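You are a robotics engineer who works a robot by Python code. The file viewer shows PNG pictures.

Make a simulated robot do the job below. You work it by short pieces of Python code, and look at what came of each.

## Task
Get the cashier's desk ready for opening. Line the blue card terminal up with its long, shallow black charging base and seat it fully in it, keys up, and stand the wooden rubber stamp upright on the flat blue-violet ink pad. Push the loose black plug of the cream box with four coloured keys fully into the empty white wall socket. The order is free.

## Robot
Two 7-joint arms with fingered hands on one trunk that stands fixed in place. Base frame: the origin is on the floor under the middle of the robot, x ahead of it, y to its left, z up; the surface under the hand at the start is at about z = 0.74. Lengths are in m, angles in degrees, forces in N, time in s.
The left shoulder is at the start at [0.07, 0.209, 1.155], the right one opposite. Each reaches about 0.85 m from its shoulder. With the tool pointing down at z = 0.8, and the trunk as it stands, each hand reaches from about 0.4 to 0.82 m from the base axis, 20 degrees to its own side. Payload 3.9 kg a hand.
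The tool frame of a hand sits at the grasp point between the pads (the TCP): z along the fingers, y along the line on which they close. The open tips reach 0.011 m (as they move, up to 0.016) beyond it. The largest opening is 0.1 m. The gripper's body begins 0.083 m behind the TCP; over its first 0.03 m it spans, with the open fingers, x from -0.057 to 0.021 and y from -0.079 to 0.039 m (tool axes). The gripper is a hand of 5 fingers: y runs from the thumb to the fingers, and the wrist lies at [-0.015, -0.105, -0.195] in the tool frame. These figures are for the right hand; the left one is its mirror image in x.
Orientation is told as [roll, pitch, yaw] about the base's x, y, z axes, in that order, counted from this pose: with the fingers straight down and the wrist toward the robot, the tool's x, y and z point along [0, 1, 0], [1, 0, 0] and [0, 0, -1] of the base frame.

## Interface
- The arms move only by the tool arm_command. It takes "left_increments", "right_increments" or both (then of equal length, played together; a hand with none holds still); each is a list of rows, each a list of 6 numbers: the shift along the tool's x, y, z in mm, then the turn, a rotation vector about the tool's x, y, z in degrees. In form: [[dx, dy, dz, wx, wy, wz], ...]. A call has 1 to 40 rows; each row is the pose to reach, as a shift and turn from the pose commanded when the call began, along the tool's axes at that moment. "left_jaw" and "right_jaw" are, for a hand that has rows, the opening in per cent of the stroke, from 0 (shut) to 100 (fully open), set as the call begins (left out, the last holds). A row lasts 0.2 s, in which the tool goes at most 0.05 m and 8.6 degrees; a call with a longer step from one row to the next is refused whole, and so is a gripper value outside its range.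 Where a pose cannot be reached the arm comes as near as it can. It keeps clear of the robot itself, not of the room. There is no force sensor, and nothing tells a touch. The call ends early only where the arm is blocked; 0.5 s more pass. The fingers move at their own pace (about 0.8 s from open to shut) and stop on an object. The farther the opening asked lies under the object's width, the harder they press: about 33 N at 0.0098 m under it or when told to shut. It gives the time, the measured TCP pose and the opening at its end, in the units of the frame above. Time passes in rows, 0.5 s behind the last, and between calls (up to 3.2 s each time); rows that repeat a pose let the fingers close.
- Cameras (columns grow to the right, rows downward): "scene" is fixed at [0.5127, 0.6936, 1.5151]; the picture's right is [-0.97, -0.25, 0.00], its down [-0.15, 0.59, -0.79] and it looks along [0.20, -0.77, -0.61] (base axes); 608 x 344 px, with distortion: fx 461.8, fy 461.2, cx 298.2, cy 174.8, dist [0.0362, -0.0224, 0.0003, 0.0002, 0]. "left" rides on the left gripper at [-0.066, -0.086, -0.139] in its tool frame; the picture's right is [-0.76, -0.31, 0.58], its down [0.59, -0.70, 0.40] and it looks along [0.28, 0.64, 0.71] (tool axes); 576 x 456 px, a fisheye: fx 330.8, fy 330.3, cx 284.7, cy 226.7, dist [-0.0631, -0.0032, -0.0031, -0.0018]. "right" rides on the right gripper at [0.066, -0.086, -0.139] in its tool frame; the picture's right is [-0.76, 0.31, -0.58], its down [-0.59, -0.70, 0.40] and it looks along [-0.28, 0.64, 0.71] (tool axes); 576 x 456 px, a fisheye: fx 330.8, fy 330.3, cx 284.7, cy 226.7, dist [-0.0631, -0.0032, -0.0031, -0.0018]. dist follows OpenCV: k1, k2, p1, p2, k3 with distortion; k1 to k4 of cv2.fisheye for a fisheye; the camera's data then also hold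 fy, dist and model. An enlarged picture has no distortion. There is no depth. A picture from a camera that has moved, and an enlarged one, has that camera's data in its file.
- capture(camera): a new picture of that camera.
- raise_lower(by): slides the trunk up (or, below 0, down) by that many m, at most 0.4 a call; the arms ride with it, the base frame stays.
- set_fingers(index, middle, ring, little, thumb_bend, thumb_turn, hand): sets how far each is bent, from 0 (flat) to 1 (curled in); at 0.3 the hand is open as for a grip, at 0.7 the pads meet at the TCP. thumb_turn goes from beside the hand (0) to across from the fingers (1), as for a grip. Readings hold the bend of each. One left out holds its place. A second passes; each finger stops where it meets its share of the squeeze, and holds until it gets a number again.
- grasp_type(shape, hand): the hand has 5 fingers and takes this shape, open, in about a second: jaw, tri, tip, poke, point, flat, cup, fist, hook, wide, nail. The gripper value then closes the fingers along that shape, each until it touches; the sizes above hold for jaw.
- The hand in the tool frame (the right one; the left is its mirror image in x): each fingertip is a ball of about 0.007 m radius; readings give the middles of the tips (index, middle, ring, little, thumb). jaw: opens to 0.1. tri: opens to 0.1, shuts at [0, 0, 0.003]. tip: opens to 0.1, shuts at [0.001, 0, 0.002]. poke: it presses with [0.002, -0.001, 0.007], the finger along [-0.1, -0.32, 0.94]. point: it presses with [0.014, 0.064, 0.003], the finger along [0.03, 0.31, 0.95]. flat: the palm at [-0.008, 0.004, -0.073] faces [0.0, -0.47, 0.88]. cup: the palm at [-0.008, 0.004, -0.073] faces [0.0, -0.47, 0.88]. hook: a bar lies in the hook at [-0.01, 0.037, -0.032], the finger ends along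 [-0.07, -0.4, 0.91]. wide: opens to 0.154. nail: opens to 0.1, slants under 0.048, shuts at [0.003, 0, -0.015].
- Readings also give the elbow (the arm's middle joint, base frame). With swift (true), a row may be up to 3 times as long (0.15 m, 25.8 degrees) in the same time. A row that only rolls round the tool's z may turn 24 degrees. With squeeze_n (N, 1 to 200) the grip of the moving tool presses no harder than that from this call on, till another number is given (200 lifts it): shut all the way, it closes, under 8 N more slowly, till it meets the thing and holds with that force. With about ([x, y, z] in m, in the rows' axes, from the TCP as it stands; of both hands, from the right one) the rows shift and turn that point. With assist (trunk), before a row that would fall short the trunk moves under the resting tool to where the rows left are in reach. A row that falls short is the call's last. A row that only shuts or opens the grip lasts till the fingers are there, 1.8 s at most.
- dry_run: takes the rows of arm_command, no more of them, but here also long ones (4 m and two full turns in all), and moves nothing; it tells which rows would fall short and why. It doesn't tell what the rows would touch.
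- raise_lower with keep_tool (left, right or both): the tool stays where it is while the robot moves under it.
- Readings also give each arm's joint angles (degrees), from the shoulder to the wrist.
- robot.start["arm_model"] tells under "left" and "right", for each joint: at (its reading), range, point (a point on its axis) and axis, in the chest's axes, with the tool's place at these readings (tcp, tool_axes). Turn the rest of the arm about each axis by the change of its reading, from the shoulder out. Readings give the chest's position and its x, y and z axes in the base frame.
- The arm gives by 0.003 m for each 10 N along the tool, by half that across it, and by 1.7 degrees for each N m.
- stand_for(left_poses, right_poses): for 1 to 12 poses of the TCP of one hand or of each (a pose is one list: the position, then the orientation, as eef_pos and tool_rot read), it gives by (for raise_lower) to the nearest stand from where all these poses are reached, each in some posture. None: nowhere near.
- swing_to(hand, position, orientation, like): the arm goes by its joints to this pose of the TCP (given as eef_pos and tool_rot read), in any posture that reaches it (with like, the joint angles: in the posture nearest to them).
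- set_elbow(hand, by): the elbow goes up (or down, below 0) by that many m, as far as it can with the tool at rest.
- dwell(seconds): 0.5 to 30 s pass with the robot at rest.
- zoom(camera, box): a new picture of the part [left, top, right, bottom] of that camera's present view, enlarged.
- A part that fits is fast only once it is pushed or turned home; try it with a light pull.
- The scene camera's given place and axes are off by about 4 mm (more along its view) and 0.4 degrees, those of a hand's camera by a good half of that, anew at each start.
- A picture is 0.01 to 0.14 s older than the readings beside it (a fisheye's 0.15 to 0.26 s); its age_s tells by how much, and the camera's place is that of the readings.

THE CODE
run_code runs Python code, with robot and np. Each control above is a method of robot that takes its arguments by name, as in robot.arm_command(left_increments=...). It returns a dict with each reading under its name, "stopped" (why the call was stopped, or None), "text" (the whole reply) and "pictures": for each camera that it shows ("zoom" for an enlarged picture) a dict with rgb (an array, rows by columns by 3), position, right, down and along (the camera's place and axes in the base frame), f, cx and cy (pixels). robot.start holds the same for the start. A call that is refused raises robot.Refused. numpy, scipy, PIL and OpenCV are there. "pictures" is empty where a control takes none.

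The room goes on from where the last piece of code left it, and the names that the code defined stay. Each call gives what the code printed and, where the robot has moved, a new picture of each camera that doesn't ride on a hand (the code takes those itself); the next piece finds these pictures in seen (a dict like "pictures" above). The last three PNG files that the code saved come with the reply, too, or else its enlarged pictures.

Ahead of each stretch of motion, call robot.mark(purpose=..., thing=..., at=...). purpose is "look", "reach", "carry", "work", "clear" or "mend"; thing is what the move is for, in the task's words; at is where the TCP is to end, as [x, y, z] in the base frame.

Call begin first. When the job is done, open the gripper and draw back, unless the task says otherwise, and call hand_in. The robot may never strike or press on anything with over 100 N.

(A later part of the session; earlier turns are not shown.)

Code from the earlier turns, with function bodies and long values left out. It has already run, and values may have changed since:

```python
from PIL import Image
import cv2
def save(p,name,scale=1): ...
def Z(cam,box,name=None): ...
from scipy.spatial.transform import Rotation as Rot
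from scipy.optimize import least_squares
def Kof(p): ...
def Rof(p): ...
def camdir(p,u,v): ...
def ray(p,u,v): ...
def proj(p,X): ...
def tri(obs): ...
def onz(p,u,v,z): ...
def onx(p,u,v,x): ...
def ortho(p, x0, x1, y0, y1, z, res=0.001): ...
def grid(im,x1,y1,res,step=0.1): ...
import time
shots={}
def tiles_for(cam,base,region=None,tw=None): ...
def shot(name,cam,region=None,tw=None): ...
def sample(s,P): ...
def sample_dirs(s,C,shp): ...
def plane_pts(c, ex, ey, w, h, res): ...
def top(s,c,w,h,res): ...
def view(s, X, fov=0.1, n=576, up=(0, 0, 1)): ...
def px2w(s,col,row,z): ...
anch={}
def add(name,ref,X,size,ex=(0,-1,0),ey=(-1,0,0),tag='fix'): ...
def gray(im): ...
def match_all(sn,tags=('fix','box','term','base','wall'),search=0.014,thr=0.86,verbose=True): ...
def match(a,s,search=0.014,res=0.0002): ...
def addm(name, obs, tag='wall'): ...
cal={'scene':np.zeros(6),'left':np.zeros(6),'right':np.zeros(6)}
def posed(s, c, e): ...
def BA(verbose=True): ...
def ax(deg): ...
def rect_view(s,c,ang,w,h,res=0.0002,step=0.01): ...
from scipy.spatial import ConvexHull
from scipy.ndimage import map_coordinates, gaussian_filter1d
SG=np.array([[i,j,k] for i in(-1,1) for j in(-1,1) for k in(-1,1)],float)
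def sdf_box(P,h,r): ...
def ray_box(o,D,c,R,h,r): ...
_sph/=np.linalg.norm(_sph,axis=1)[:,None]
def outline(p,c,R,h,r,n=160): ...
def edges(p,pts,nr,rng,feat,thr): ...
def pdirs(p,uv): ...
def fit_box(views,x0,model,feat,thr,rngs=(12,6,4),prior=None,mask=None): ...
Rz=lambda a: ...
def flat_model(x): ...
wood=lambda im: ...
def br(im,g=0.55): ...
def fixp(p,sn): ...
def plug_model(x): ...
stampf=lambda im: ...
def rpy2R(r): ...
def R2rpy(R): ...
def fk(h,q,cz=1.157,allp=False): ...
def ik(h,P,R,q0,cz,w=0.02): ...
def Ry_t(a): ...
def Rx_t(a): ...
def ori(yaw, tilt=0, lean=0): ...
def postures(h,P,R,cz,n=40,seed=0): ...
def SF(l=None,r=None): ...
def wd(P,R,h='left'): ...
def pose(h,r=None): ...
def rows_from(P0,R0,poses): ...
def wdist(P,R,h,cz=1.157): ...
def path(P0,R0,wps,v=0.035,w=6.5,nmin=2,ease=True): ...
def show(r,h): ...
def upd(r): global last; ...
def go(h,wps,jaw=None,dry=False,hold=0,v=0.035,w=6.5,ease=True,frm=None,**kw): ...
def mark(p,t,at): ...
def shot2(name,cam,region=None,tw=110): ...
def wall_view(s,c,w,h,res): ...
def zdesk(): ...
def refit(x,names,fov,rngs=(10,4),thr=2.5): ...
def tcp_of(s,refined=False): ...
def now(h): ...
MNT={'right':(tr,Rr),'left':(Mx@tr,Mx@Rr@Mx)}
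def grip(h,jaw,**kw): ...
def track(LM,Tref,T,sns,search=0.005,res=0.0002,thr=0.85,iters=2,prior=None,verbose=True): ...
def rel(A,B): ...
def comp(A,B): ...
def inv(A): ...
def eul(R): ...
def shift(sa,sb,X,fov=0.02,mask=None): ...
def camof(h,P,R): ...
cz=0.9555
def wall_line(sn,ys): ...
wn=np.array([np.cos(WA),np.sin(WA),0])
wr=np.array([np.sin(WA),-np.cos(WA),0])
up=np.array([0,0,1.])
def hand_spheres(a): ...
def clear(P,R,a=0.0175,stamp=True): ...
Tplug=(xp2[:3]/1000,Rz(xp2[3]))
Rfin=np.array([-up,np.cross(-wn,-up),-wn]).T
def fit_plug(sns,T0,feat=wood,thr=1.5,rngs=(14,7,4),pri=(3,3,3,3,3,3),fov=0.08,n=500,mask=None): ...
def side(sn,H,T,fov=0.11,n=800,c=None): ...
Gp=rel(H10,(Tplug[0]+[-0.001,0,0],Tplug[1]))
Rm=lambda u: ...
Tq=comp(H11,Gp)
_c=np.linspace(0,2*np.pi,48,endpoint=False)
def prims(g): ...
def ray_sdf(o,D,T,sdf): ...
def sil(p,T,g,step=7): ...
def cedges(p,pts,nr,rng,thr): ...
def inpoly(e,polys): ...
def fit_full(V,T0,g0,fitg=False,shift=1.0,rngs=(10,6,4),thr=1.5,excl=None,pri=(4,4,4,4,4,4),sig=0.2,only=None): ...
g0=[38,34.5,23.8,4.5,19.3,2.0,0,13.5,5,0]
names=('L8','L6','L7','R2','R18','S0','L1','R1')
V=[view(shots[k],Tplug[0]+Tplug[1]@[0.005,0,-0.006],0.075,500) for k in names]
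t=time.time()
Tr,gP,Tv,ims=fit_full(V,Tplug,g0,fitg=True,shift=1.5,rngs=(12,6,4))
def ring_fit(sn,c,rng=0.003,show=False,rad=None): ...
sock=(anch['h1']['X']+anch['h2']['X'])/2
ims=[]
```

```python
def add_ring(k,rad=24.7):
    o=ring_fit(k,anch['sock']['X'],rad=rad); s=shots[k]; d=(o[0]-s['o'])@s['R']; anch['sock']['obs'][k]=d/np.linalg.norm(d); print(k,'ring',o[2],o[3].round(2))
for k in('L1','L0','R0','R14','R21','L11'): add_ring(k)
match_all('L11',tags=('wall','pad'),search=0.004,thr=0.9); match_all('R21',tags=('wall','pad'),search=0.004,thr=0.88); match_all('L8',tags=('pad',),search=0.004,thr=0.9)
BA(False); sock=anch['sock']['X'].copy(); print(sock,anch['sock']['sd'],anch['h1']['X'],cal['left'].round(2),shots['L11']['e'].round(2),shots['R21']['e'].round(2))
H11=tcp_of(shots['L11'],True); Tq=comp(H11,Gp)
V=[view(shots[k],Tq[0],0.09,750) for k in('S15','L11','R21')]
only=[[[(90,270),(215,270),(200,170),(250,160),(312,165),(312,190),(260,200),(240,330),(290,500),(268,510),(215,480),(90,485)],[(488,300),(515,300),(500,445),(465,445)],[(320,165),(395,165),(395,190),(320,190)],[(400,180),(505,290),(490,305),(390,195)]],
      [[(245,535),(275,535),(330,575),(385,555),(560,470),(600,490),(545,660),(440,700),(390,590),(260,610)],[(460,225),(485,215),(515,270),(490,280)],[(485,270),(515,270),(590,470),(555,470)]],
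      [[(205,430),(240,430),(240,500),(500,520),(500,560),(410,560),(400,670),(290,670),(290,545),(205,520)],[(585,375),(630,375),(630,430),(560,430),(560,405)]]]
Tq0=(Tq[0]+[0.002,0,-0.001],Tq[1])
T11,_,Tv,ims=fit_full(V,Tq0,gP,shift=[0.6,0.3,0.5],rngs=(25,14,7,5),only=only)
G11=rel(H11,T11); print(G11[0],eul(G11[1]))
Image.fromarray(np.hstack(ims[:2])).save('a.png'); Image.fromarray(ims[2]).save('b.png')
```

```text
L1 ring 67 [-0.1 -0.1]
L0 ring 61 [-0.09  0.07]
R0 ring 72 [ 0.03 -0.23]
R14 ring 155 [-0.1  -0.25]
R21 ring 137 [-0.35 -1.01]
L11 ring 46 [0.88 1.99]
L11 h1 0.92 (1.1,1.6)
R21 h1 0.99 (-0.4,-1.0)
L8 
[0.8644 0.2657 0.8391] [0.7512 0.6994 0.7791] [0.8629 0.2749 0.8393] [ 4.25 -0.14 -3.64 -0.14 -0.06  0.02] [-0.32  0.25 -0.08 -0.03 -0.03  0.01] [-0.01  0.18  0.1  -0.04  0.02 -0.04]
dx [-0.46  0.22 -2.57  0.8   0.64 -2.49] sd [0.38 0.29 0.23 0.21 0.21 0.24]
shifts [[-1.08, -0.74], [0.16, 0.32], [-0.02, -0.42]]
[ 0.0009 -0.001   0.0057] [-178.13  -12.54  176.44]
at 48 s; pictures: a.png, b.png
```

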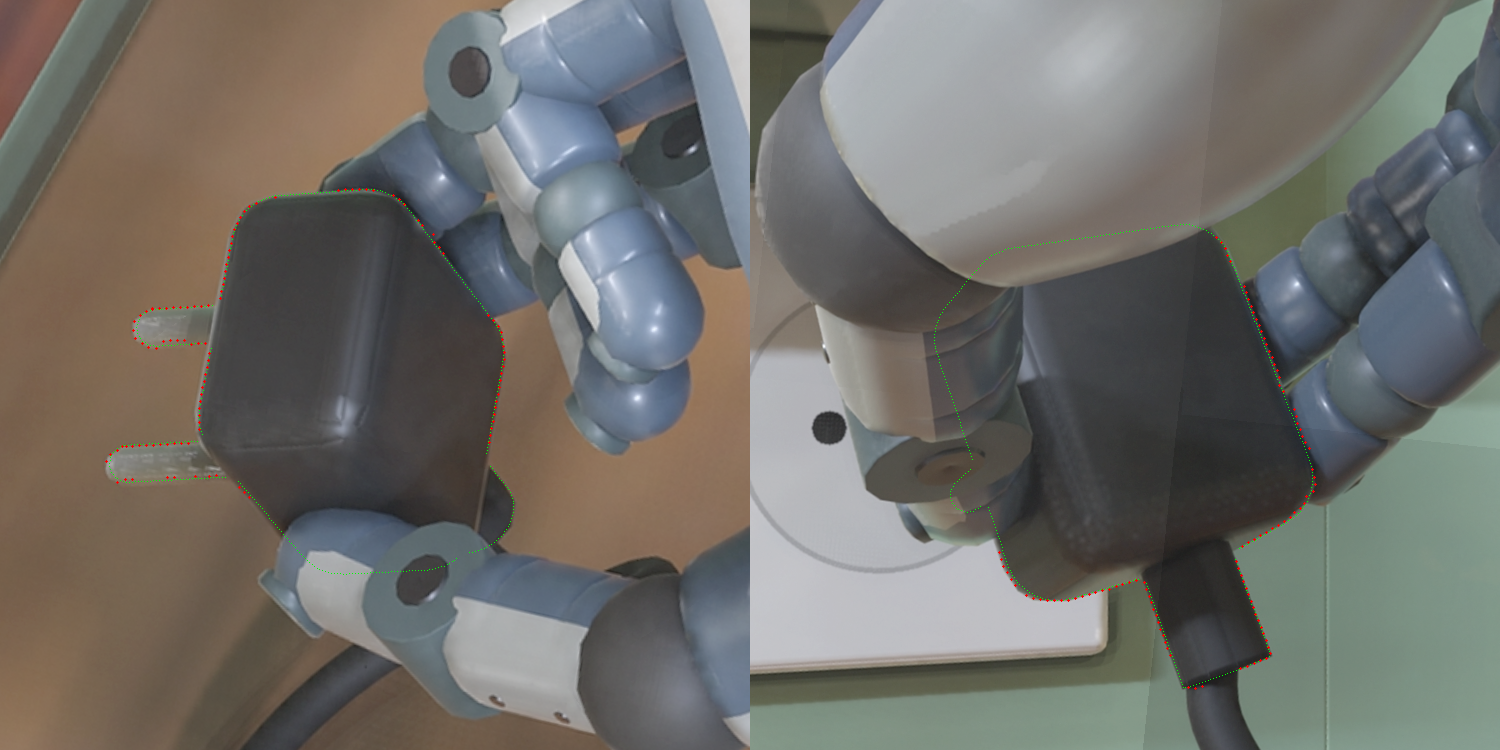

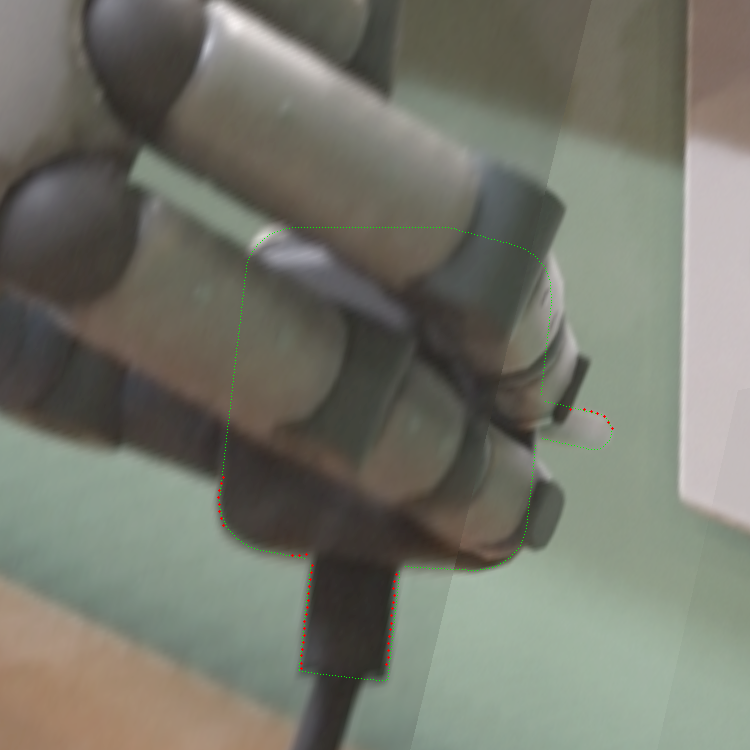

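```python
Tfin=(sock-wn*0.0118,Rfin); Hf=comp(Tfin,inv(G11)); print(Hf[0],R2rpy(Hf[1]),wdist(*Hf,'left',cz),clear(*Hf))
Hpre=(Hf[0]-wn*0.031+[0,0,0.001],Hf[1])
rv=Rot.from_matrix(H11[1].T@Hf[1]).as_rotvec(); Rm2=lambda u:H11[1]@Rot.from_rotvec(u*rv).as_matrix()
wps=[(Hpre[0]-wn*0.016+[0,-0.002,0.004],Rm2(0.88)),Hpre]
ps=go('left',wps,frm=H11,dry=True,v=0.014,w=6.5)
for P,R in ps: c=clear(P,R); print(P,{k:c[k] for k in('sill','box','keys')})
mark('carry','loose black plug',Hpre[0])
r=go('left',wps,frm=H11,v=0.014,w=6.5)
s=shot2('L12','left',(150,150,576,456)); save(s['base'],'a.png',1.5)
s=shot2('R22','right',(0,30,110,170),70)
s=shot2('S16','scene',(165,255,255,335),70)
H12=tcp_of(shots['L12']); Tq=comp(H12,G11)
Image.fromarray(np.hstack([side('R22',None,Tq,fov=0.22,n=750,c=Tq[0]+[0,0,0.02]),side('S16',None,Tq,fov=0.16,n=750)])).save('b.png')
```

```text
[0.847  0.2628 0.8395] [ 77.4534  -1.8289 -85.6504] 0.603660919635985 {'sill': (9, 8), 'wall': (14, 1), 'box': (11, 24), 'keys': (45, 24), 'desk': (45, 24), 'stamp': (177, 4)}
6 rows: every row is in reach
left fingertips at the last pose, as now bent (base frame): [[0.82, 0.239, 0.831], [0.822, 0.24, 0.846], [0.766, 0.276, 0.875], [0.761, 0.272, 0.885], [0.817, 0.283, 0.838]]
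[0.7743 0.2419 0.846 ] {'sill': (39, 7), 'box': (50, 24), 'keys': (43, 24)}
[0.781  0.2463 0.8457] {'sill': (39, 7), 'box': (38, 24), 'keys': (30, 24)}
[0.7893 0.2503 0.8453] {'sill': (36, 7), 'box': (28, 24), 'keys': (20, 24)}
[0.7988 0.254  0.8446] {'sill': (31, 7), 'box': (21, 24), 'keys': (14, 24)}
[0.8103 0.2574 0.8422] {'sill': (25, 7), 'box': (15, 24), 'keys': (14, 24)}
[0.8163 0.2587 0.8405] {'sill': (22, 7), 'box': (12, 24), 'keys': (17, 24)}
t 49.1 stopped None | left [0.8173, 0.2592, 0.8409] [77.6, -2.0, -85.6] open 0.023 q [67.5, 43.4, 120.3, 59.3, -42.4, -29.8, -135.6] elbow [0.2846, 0.3893, 0.883] chest [0.0003, -0.0001, 0.9551]
  tips [[-0.0097, 0.0188, 0.0043], [0.0059, 0.0192, 0.0034], [0.0236, -0.0198, -0.0553], [0.0322, -0.0161, -0.0632], [-0.0033, -0.025, 0.0037]] bend [0.6, 0.61, 1.0, 1.0, 0.55, 0.99]
  rows 6 err mm [1.  0.5 0.4] deg [-0.16 -0.16  0.06]
   ["left joints allow a turn about the tool's z of: [360.0, -40.0]"]
at 49 s; pictures: scene, a.png, b.png
```

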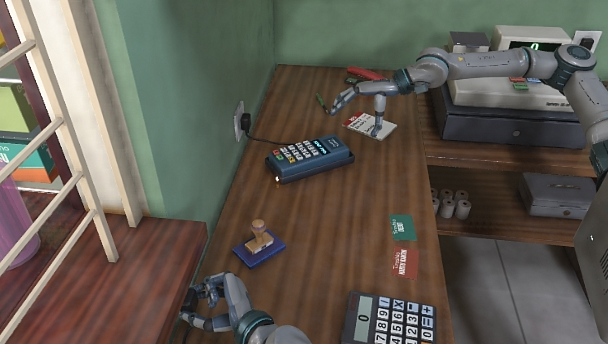

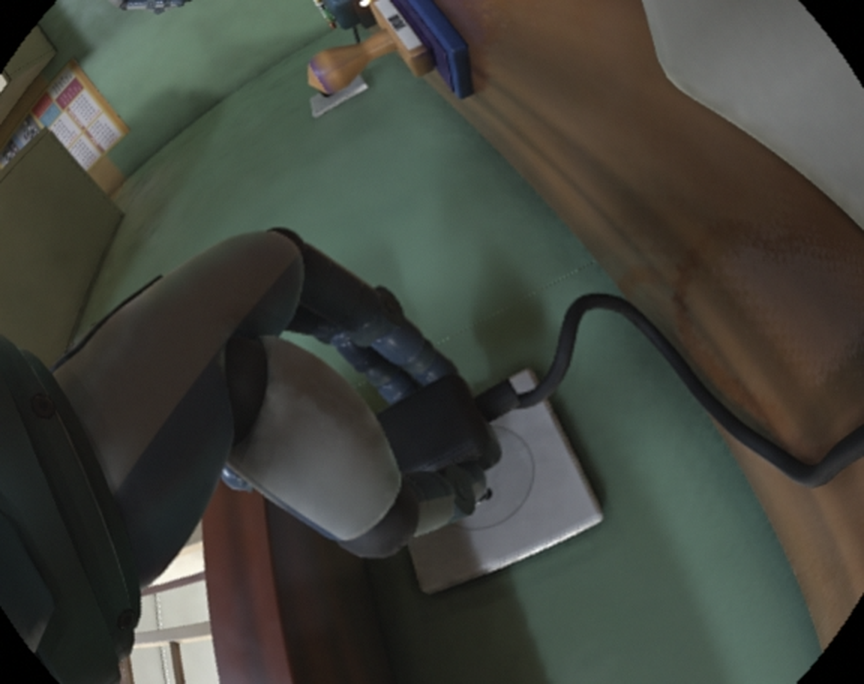

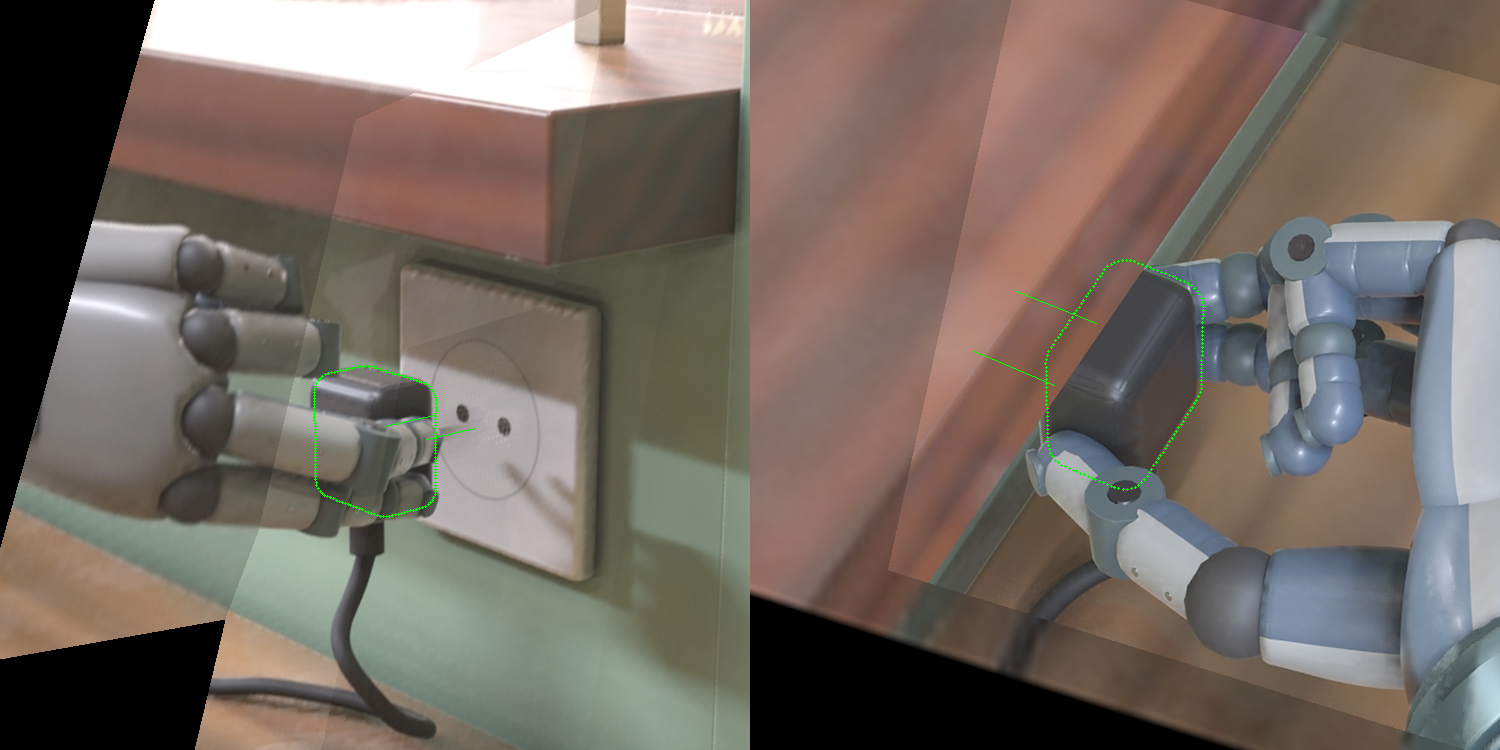

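```python
def reg(k,rad=24.7):
    # turn the shot slightly so that it sees the ring centre at `sock`
    s=shots[k]
    for it in range(2):
        o=ring_fit(k,sock,rad=rad,show=True); a=o[0]-s['o']; b=sock-s['o']; a/=np.linalg.norm(a); b/=np.linalg.norm(b)
        if s['cam']=='left':
            d=sock-o[0]; d-=b*(d@b); s['o']=s['o']+d
        else: s['R']=Rot.from_rotvec(np.cross(a,b)).as_matrix()@s['R']
        print(k,'ring',o[2],o[3].round(2))
    return o[4]
i1=reg('L12'); i2=reg('R22'); Image.fromarray(cv2.resize(np.hstack([i1,i2]),(1400,700),interpolation=cv2.INTER_AREA)).save('c.png')
def hand_from_cam(s):
    # true tool pose implied by the registered camera and the calibrated mount
    t,Rm_=MNT[s['cam']]; c=cal[s['cam']]; R0c=s['R']@Rot.from_rotvec(np.radians(c[3:])).as_matrix().T
    o0=s['o']-R0c@c[:3]/1000; R=R0c@Rm_.T; return o0-R@t,R
H12=hand_from_cam(shots['L12']); G11c=rel(hand_from_cam(shots['L11']),T11); Tq=comp(H12,G11c)
def err(T):
    o=[]
    for sy in(-1,1):
        tip=T[0]+T[1]@[gP[6]/1000,sy*0.0095,-(gP[2]/2+gP[4])/1000]; hole=sock+Rfin@[0,sy*0.0095,0]; d=(tip-hole)*1000; o.append(np.round([d@wr,d@up,d@wn],2).tolist())
    return 'tips(right,up,in)',o,'rot(right,up,in)',np.round(np.degrees(Rot.from_matrix(T[1]@Rfin.T).as_rotvec())@np.array([wr,up,wn]).T,2)
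print(err(Tq))
V=[view(shots[k],Tq[0],0.09,750) for k in('L12','R22','S16')]
def draw(V,T):
    out=[]
    for p in V:
        im=br(p['rgb'],0.7).copy()
        for P,N in sil(p,T,gP,4):
            for q in P: cv2.circle(im,tuple(np.round(q).astype(int)),1,(0,255,0),-1)
        out.append(im)
    return out
ims=draw(V,Tq); Image.fromarray(np.hstack(ims[:2])).save('a.png'); Image.fromarray(ims[2]).save('b.png')
```

```text
L12 ring 83 [-1.49  0.06]
L12 ring 81 [-0.05  0.08]
R22 ring 138 [-1.12 -0.65]
R22 ring 138 [-0.01  0.  ]
('tips(right,up,in)', [[0.59, 2.56, -13.42], [0.59, 2.63, -13.38]], 'rot(right,up,in)', array([ 0.17,  0.13, -0.2 ]))
at 49 s; pictures: c.png, a.png, b.png
```

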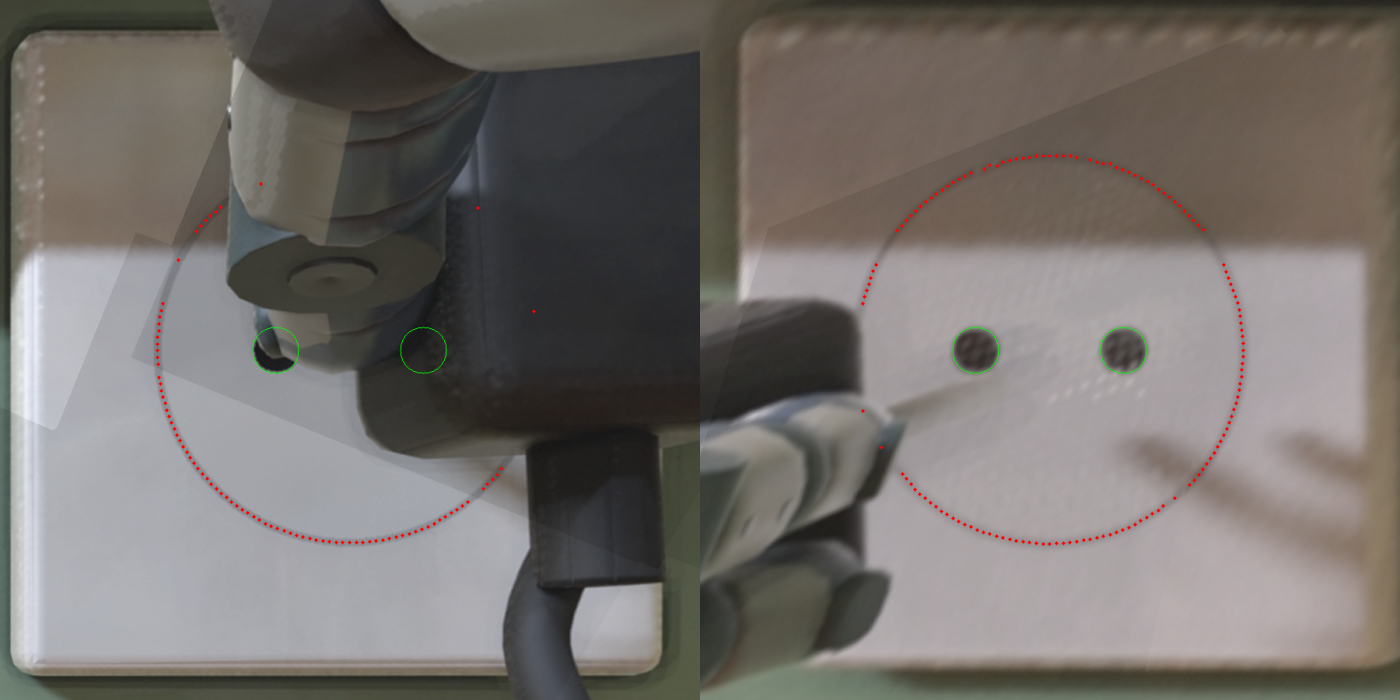

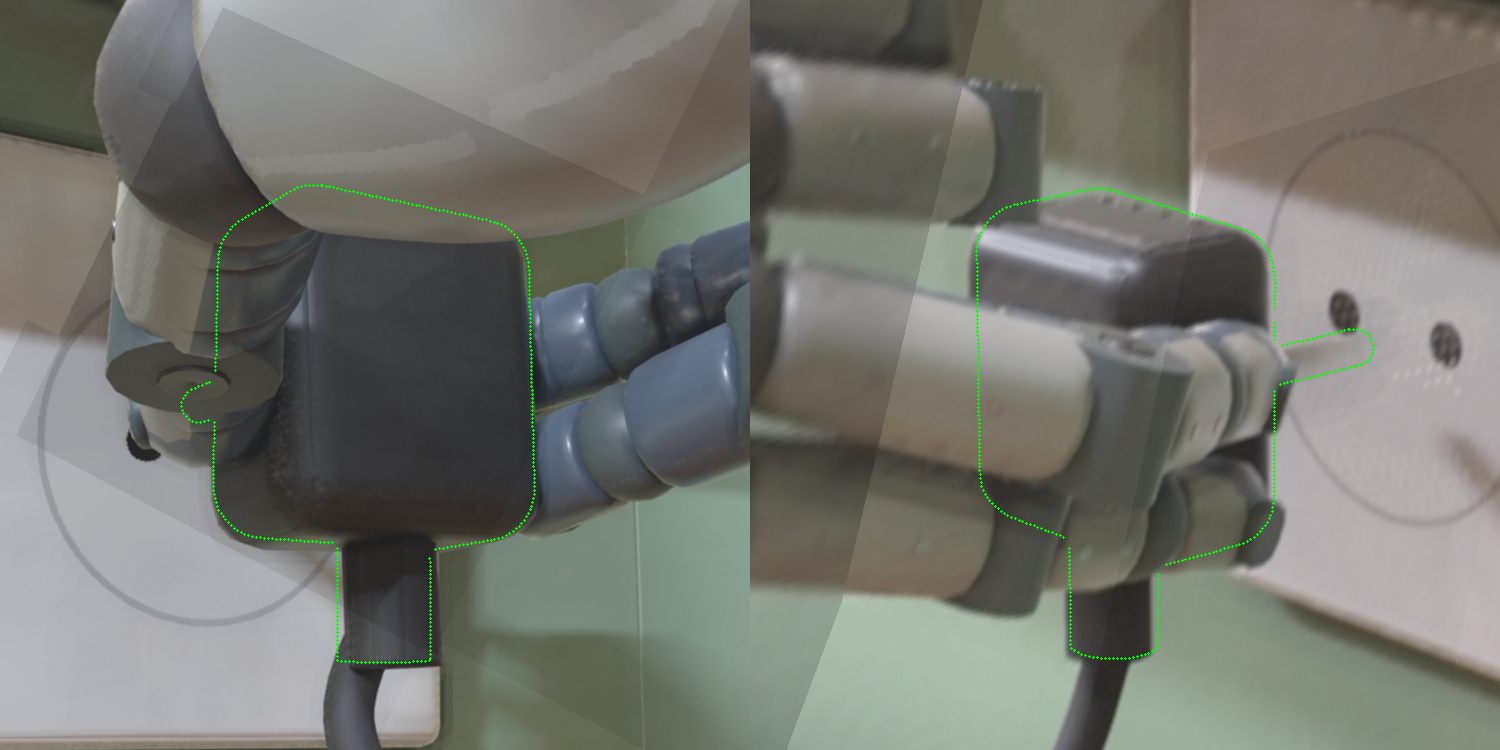

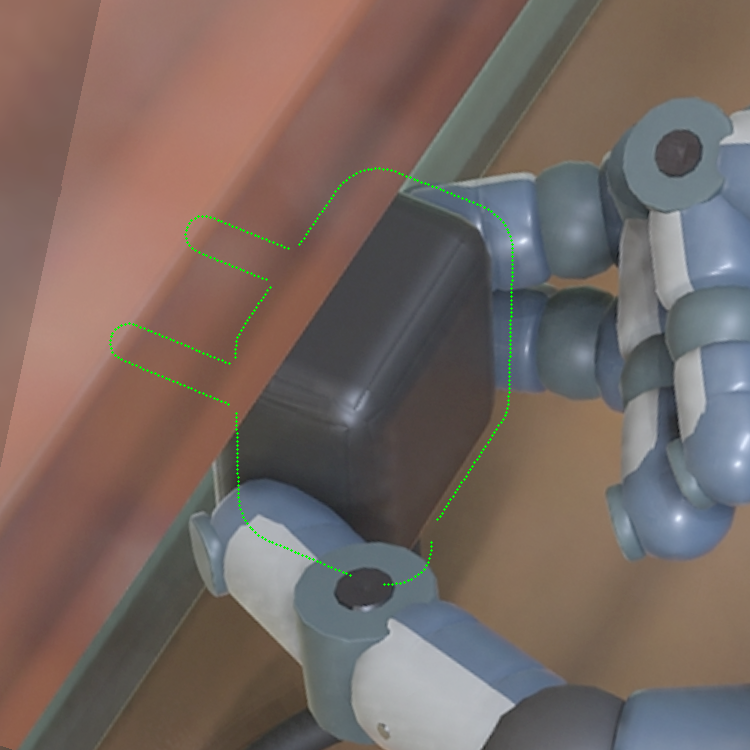

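```python
only=[[[(200,470),(240,470),(260,520),(500,520),(505,225),(545,225),(550,300),(548,560),(455,570),(455,662),(330,680),(330,570),(200,570)]],
      [[(205,205),(300,175),(360,170),(540,215),(540,320),(510,320),(500,250),(360,205),(240,245),(240,295),(205,295)],[(545,318),(585,315),(640,335),(640,372),(552,392)],[(510,410),(540,410),(540,495),(510,495)],[(305,585),(420,595),(420,670),(305,670)]],
      [[(400,180),(490,210),(505,290),(505,420),(430,530),(405,530),(475,415),(475,240),(395,205)],[(205,455),(228,455),(228,505),(205,505)]]]
T12,_,Tv,ims=fit_full(V,(Tq[0]+[0,0,-0.0006],Tq[1]),gP,shift=[0.12,0.15,1.2],rngs=(20,12,7,5),only=only,pri=(3,3,3,2,2,2),thr=1.0)
print(err(T12)); G12p=rel(H12,T12); print(G12p[0],eul(G12p[1]),G11c[0],eul(G11c[1]))
Image.fromarray(np.hstack(ims[:2])).save('a.png'); Image.fromarray(ims[2]).save('b.png')
```

```text
dx [-0.53  0.58 -0.12 -2.27  0.86 -0.8 ] sd [0.15 0.11 0.11 0.16 0.16 0.46]
shifts [[0.06, 0.12], [0.01, -0.21], [-2.57, 0.21]]
('tips(right,up,in)', [[0.38, 0.87, -13.74], [0.37, 1.65, -13.96]], 'rot(right,up,in)', array([-0.98, -0.67, -2.34]))
[ 0.0001 -0.0016  0.0054] [179.63 -11.49 177.7 ] [ 0.0009 -0.001   0.0057] [-178.13  -12.54  176.44]
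at 49 s; pictures: a.png, b.png
```

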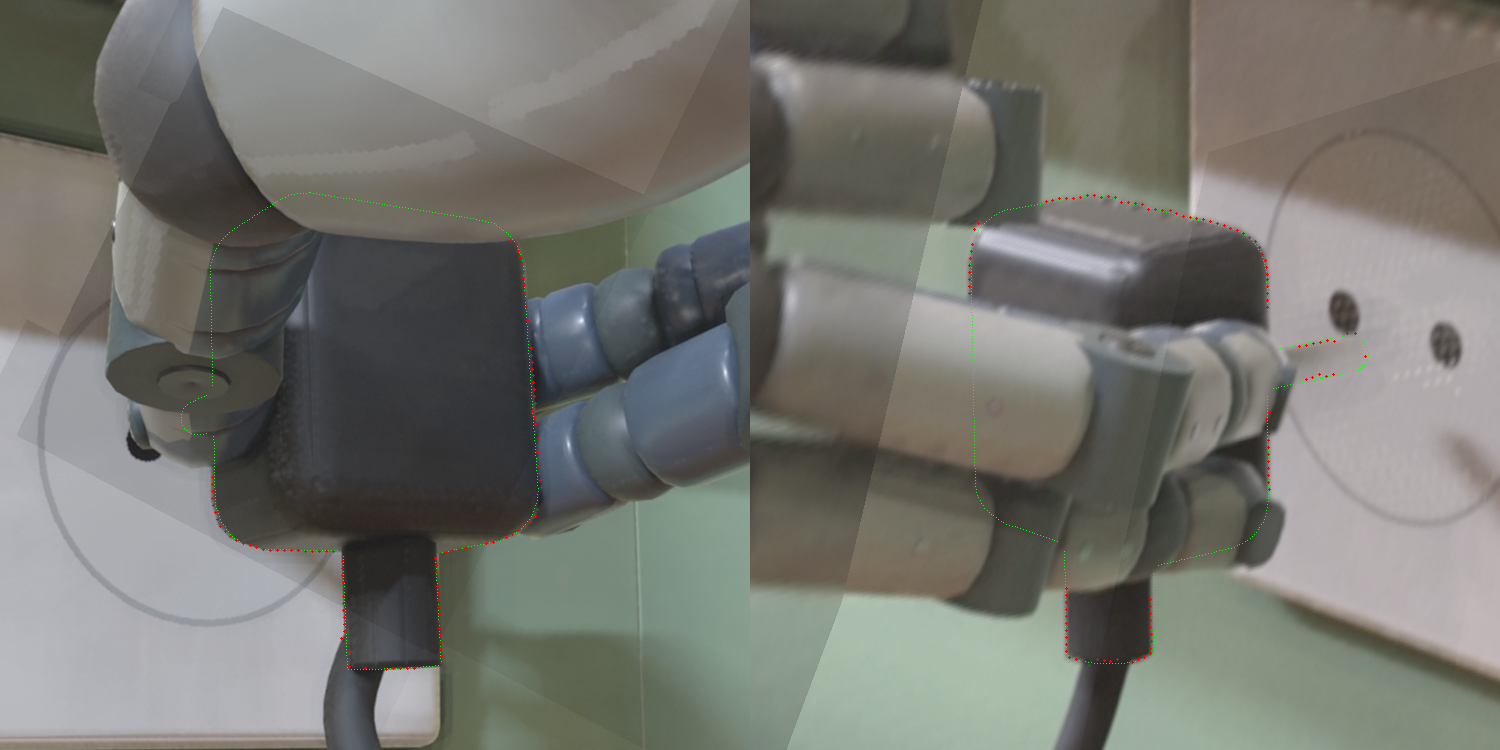

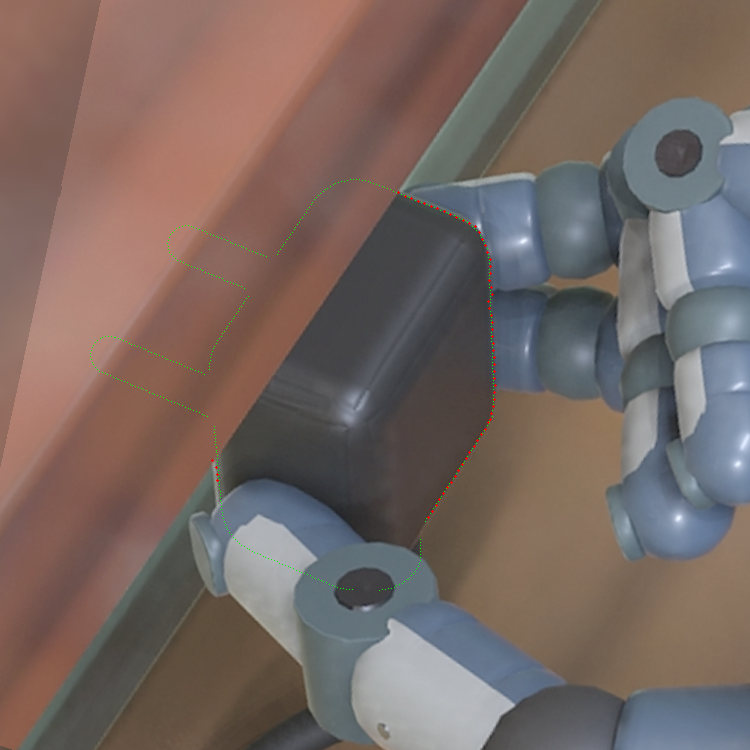

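```python
dT=(gP[2]/2+gP[4])/1000
Tg=(sock-wn*(dT+0.002),Rfin); Hg_=comp(Tg,inv(G12p))
rv=Rot.from_matrix(H12[1].T@Hg_[1]).as_rotvec(); d=Hg_[0]-H12[0]; dl=d-wn*(d@wn)
ps=[(H12[0]+dl*b+wn*(d@wn)*a,H12[1]@Rot.from_rotvec(b*rv).as_matrix()) for a,b in((0.35,0.6),(0.75,1),(1,1))]
print(clear(*Hg_))
mark('work','loose black plug',Hg_[0]+wn*0.021)
r=upd(robot.arm_command(left_increments=rows_from(*H12,ps))); show(r,'left')
def measure(i,G,showring=False):
    shot2('L%d'%i,'left',(215,215,400,400),100); shot2('R%d'%(i+10),'right',(0,60,70,130),70)
    reg('L%d'%i); reg('R%d'%(i+10))
    H=hand_from_cam(shots['L%d'%i]); T=comp(H,G); print('pred',err(T))
    V=[view(shots[k],T[0],0.09,750) for k in('L%d'%i,'R%d'%(i+10))]
    return H,T,V
H13,Tq,V=measure(13,G12p)
T13,_,Tv,ims=fit_full(V,Tq,gP,shift=[0.12,0.15],rngs=(12,7,5),only=only[:2],pri=(3,3,3,1.5,1.5,1.5),thr=1.0)
print(err(T13)); G13p=rel(H13,T13); print(G13p[0],eul(G13p[1]))
Image.fromarray(np.hstack(ims[:2])).save('a.png')
```

```text
{'sill': (17, 7), 'wall': (34, 1), 'box': (13, 24), 'keys': (26, 24), 'desk': (46, 24), 'stamp': (170, 4)}
t 50.1 stopped None | left [0.8276, 0.2582, 0.8397] [78.3, 0.5, -85.2] open 0.023 q [69.2, 40.9, 119.5, 55.3, -43.7, -30.5, -137.1] elbow [0.2961, 0.3791, 0.8856] chest [0.0003, -0.0001, 0.9551]
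  tips [[-0.0091, 0.0211, 0.0038], [0.0066, 0.018, 0.0029], [0.0236, -0.0198, -0.0553], [0.0322, -0.0161, -0.0632], [-0.0069, -0.0238, 0.0028]] bend [0.58, 0.61, 1.0, 1.0, 0.55, 0.97]
L13 ring 62 [-0.29  1.04]
L13 ring 64 [-0.03  0.04]
R23 ring 96 [-0.69 -0.46]
R23 ring 94 [0. 0.]
pred ('tips(right,up,in)', [[-0.81, 0.18, -2.05], [-0.81, 0.13, -2.18]], 'rot(right,up,in)', array([-0.17, -0.4 ,  0.14]))
dx [ 0.03 -1.05 -0.71 -3.88 -0.09 -0.01] sd [0.17 0.15 0.12 0.33 0.3  0.56]
shifts [[0.0, 0.01], [0.0, -0.01]]
('tips(right,up,in)', [[0.26, -1.38, -2.16], [0.22, -0.14, -2.3]], 'rot(right,up,in)', array([-0.58, -0.42, -3.72]))
[-0.0006 -0.0006  0.0054] [175.68 -11.23 178.51]
at 50 s; pictures: scene, a.png
```

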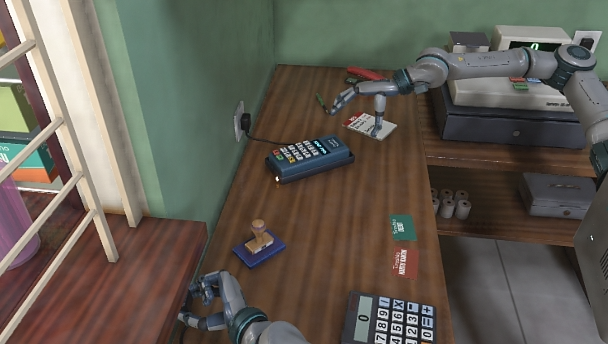

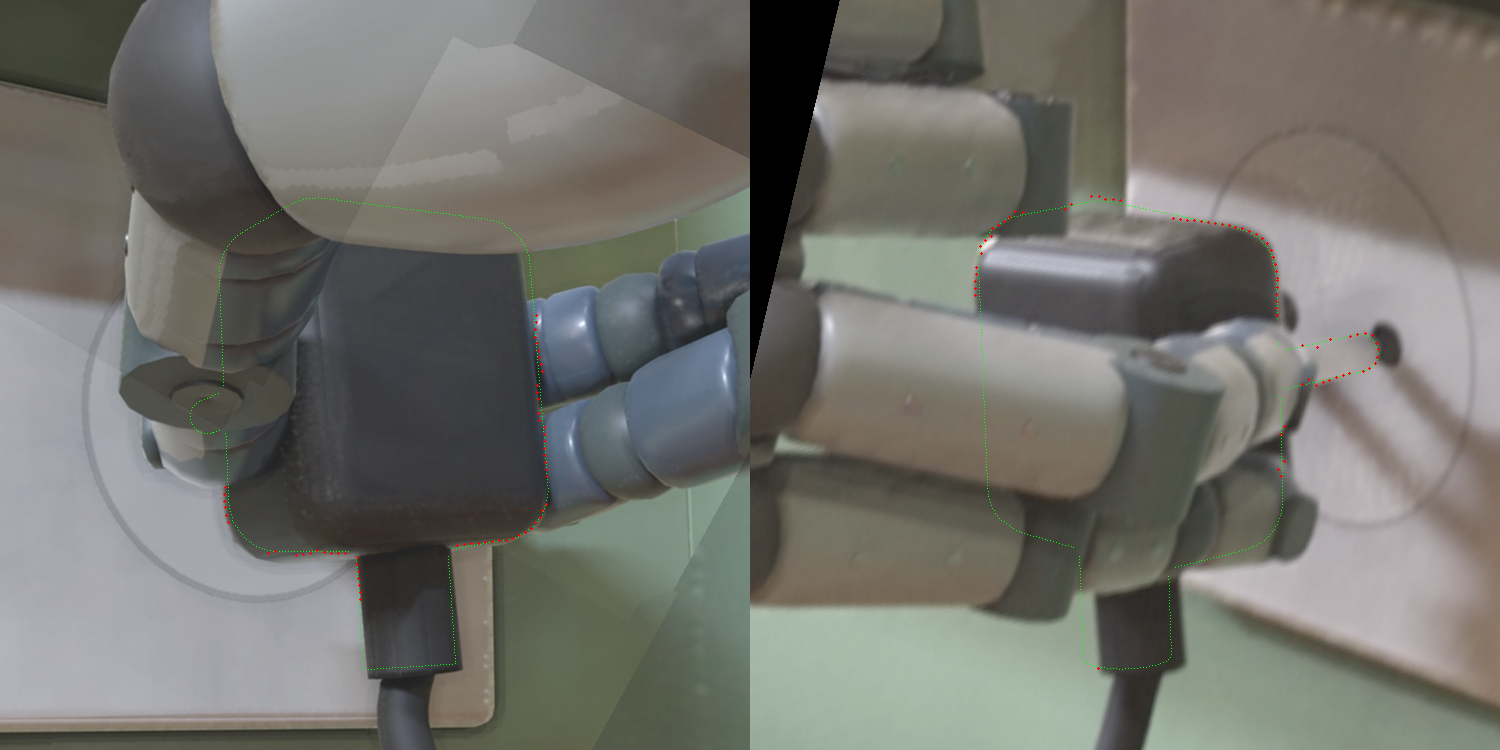

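```python
T13,_,Tv,ims=fit_full(V,T13,gP,shift=[0.12,0.15],rngs=(22,14,8,5),only=None,pri=(3,3,3,4,4,4),thr=1.5) if False else (T13,None,None,None)
mark('mend','loose black plug',pose('left')[0])
r=upd(robot.arm_command(left_increments=[[0]*6]*2,left_jaw=0,squeeze_n=10)); show(r,'left')
H14,Tq,V=measure(14,G13p)
ims=draw(V,Tq); Image.fromarray(np.hstack(ims)).save('a.png')
```

```text
t 51.0 stopped None | left [0.8275, 0.2584, 0.8399] [78.3, 0.5, -85.2] open 0.0276 q [69.1, 40.9, 119.5, 55.3, -43.7, -30.4, -137.1] elbow [0.2961, 0.3791, 0.8856] chest [0.0003, -0.0001, 0.9551]
  tips [[-0.0101, 0.021, 0.0036], [0.0097, 0.0215, 0.0038], [0.0236, -0.0198, -0.0553], [0.0322, -0.0161, -0.0632], [-0.0002, -0.0242, 0.0036]] bend [0.59, 0.59, 1.0, 1.0, 0.55, 1.0]
L14 ring 58 [-1.08  1.14]
L14 ring 55 [-0.08  0.06]
R24 ring 74 [-0.78 -0.45]
R24 ring 71 [-0.01  0.  ]
pred ('tips(right,up,in)', [[0.64, -1.12, -2.55], [0.59, 0.13, -2.67]], 'rot(right,up,in)', array([-0.56, -0.38, -3.78]))
at 51 s; pictures: scene, a.png
```

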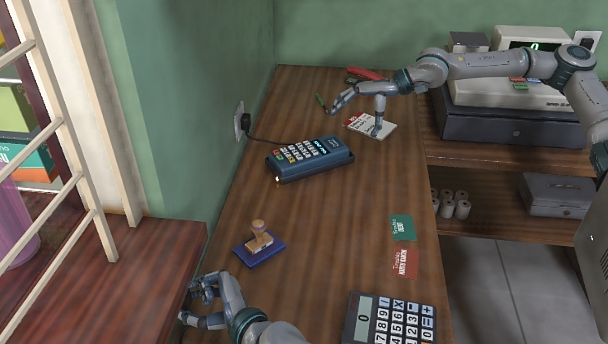

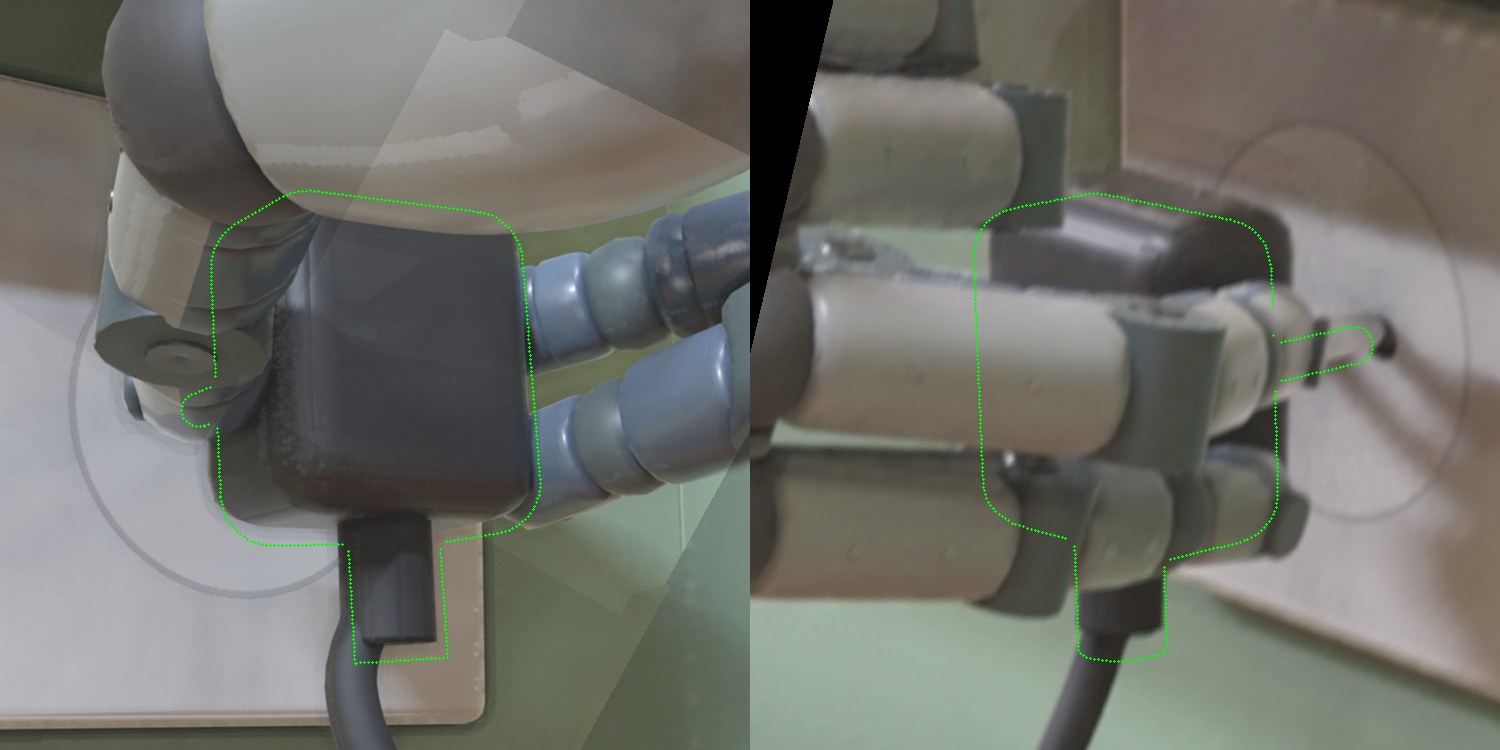

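```python
only2=[[[(195,445),(240,445),(260,500),(500,500),(505,238),(535,238),(540,300),(540,530),(450,545),(450,655),(362,655),(345,610),(325,600),(325,545),(195,545)]],
       [[(315,165),(370,155),(560,200),(560,285),(520,275),(505,230),(370,190),(320,200)],[(228,235),(255,235),(255,270),(228,270)],[(575,300),(640,305),(640,362),(575,375)],[(520,405),(555,405),(555,460),(520,450)],[(290,595),(425,580),(425,645),(385,645),(385,632),(325,632),(290,645)]]]
T14p,_,Tv,ims=fit_full(V,(Tq[0]+up*0.0026+wn*0.0012,Rfin),gP,shift=[0.12,0.15],rngs=(18,12,7,5),only=only2,pri=(3,3,3,3,3,3),thr=1.0)
print(err(T14p)); G14p=rel(H14,T14p); print(G14p[0],eul(G14p[1]))
Image.fromarray(np.hstack(ims[:2])).save('a.png')
```

```text
dx [ 0.63 -0.12 -0.33 -1.54  2.2   0.77] sd [0.16 0.14 0.1  0.2  0.2  0.53]
shifts [[0.05, 0.17], [0.02, -0.29]]
('tips(right,up,in)', [[0.22, 0.59, -0.96], [0.21, 0.99, -0.69]], 'rot(right,up,in)', array([-2.38,  0.77, -1.23]))
[ 0.002  -0.0005  0.0068] [178.17  -9.34 176.84]
at 51 s; pictures: a.png
```

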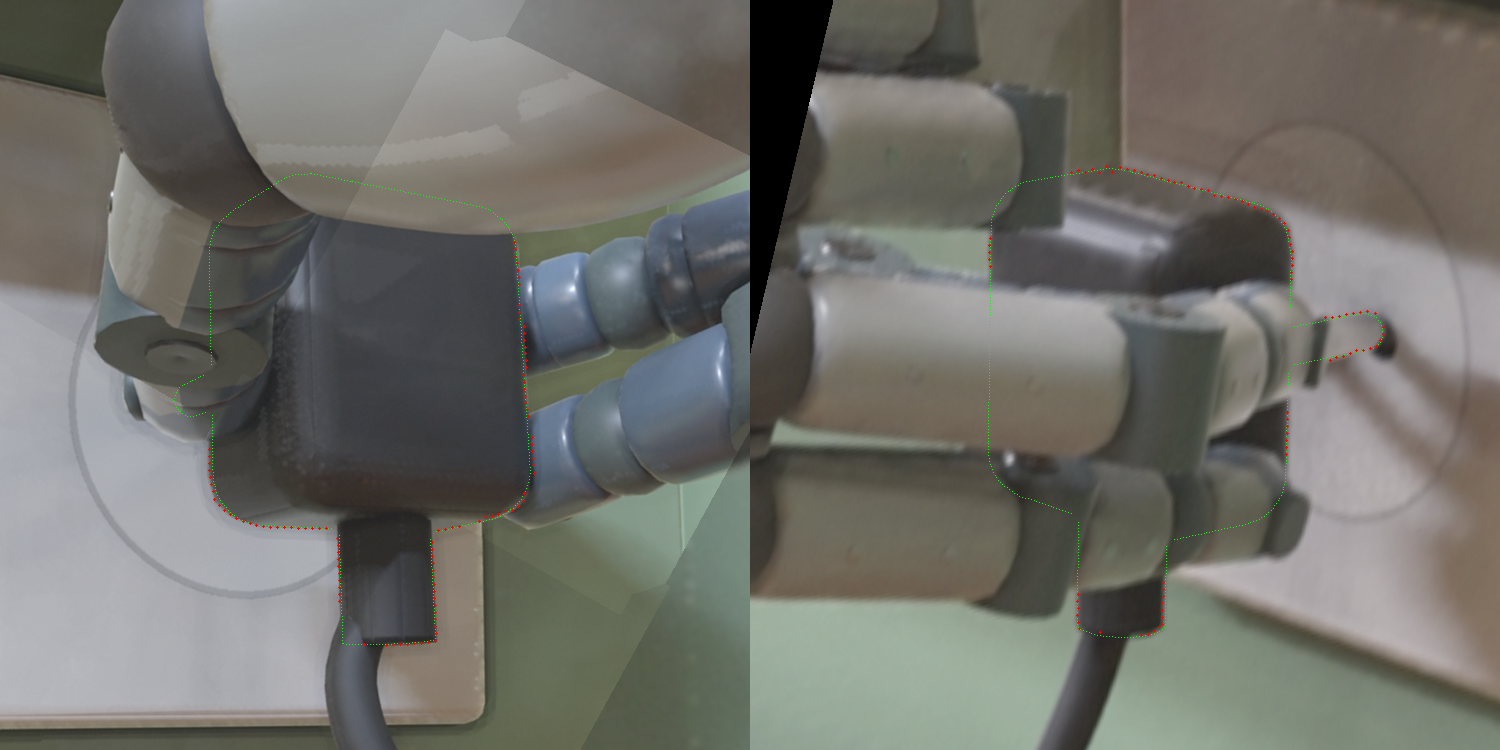

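```python
def tipmid(T): return T[0]+T[1]@[0,0,-dT]
Rc=Rot.from_rotvec(np.radians(1.1*wr-0.6*up+1.0*wn)).as_matrix()@T14p[1]
def Hfor(depth,Rp,G): # hand pose that puts the pin tips `depth` into the socket
    return comp((sock+wn*depth+Rp@[0,0,dT],Rp),inv(G))
ps=[Hfor(d,Rc,G14p) for d in(-0.001,0.0,0.002,0.004,0.006)]
print(clear(*ps[-1]),clear(*Hfor(0.019,Rc,G14p)))
mark('work','loose black plug',Hfor(0.019,Rc,G14p)[0])
rows=rows_from(*H14,ps); print(np.round(rows,2))
r=upd(robot.arm_command(left_increments=rows,squeeze_n=13)); show(r,'left'); Hcmd=ps[-1]
H15,Tq,V=measure(15,G14p); print('hand-cmd',np.array([wr,up,wn])@(H15[0]-Hcmd[0])*1000)
T15p,_,Tv,ims=fit_full(V,Tq,gP,shift=[0.12,0.15],rngs=(18,12,7,5),only=[only2[0],only2[1][:2]+only2[1][3:]],pri=(3,3,3,3,3,3),thr=1.0)
print(err(T15p)); G15p=rel(H15,T15p); print(G15p[0],eul(G15p[1]))
Image.fromarray(np.hstack(ims[:2])).save('a.png')
```

```text
{'sill': (17, 7), 'wall': (28, 2), 'box': (11, 24), 'keys': (33, 24), 'desk': (45, 24), 'stamp': (172, 4)} {'sill': (13, 8), 'wall': (15, 2), 'box': (11, 24), 'keys': (45, 24), 'desk': (45, 24), 'stamp': (176, 4)}
[[-1.32 -0.59  0.06 -0.37  1.06  1.15]
 [-1.12 -0.64  1.04 -0.37  1.06  1.15]
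 [-0.72 -0.73  3.   -0.37  1.06  1.15]
 [-0.32 -0.83  4.96 -0.37  1.06  1.15]
 [ 0.09 -0.92  6.91 -0.37  1.06  1.15]]
t 52.3 stopped None | left [0.8332, 0.2599, 0.8382] [79.4, 1.6, -85.7] open 0.029 q [69.0, 38.8, 121.1, 52.0, -42.7, -32.3, -140.7] elbow [0.3, 0.3697, 0.8845] chest [-0.0001, -0.0002, 0.9551]
  tips [[-0.0092, 0.0208, 0.0043], [0.0099, 0.0203, 0.004], [0.0236, -0.0198, -0.0553], [0.0322, -0.0161, -0.0632], [-0.0006, -0.0251, 0.0028]] bend [0.58, 0.59, 1.0, 1.0, 0.56, 1.0]
L15 ring 51 [-0.2  -0.08]
L15 ring 50 [0.01 0.01]
R25 ring 53 [-0.75 -0.82]
R25 ring 53 [-0.03 -0.01]
pred ('tips(right,up,in)', [[1.07, 0.0, 5.3], [1.07, -0.02, 5.37]], 'rot(right,up,in)', array([-1.25,  0.22,  0.06]))
hand-cmd [ 1.101  -0.2391 -0.6674]
dx [-0.7  -0.08 -0.07  2.    1.38 -2.95] sd [0.22 0.18 0.14 0.39 0.34 1.68]
shifts [[-0.01, -0.03], [0.05, 0.04]]
('tips(right,up,in)', [[2.63, -0.32, 5.04], [2.6, -1.05, 4.13]], 'rot(right,up,in)', array([-2.35, -2.71,  2.26]))
[ 0.0018 -0.0004  0.0061] [-179.61   -8.18  179.41]
at 52 s; pictures: scene, a.png
```

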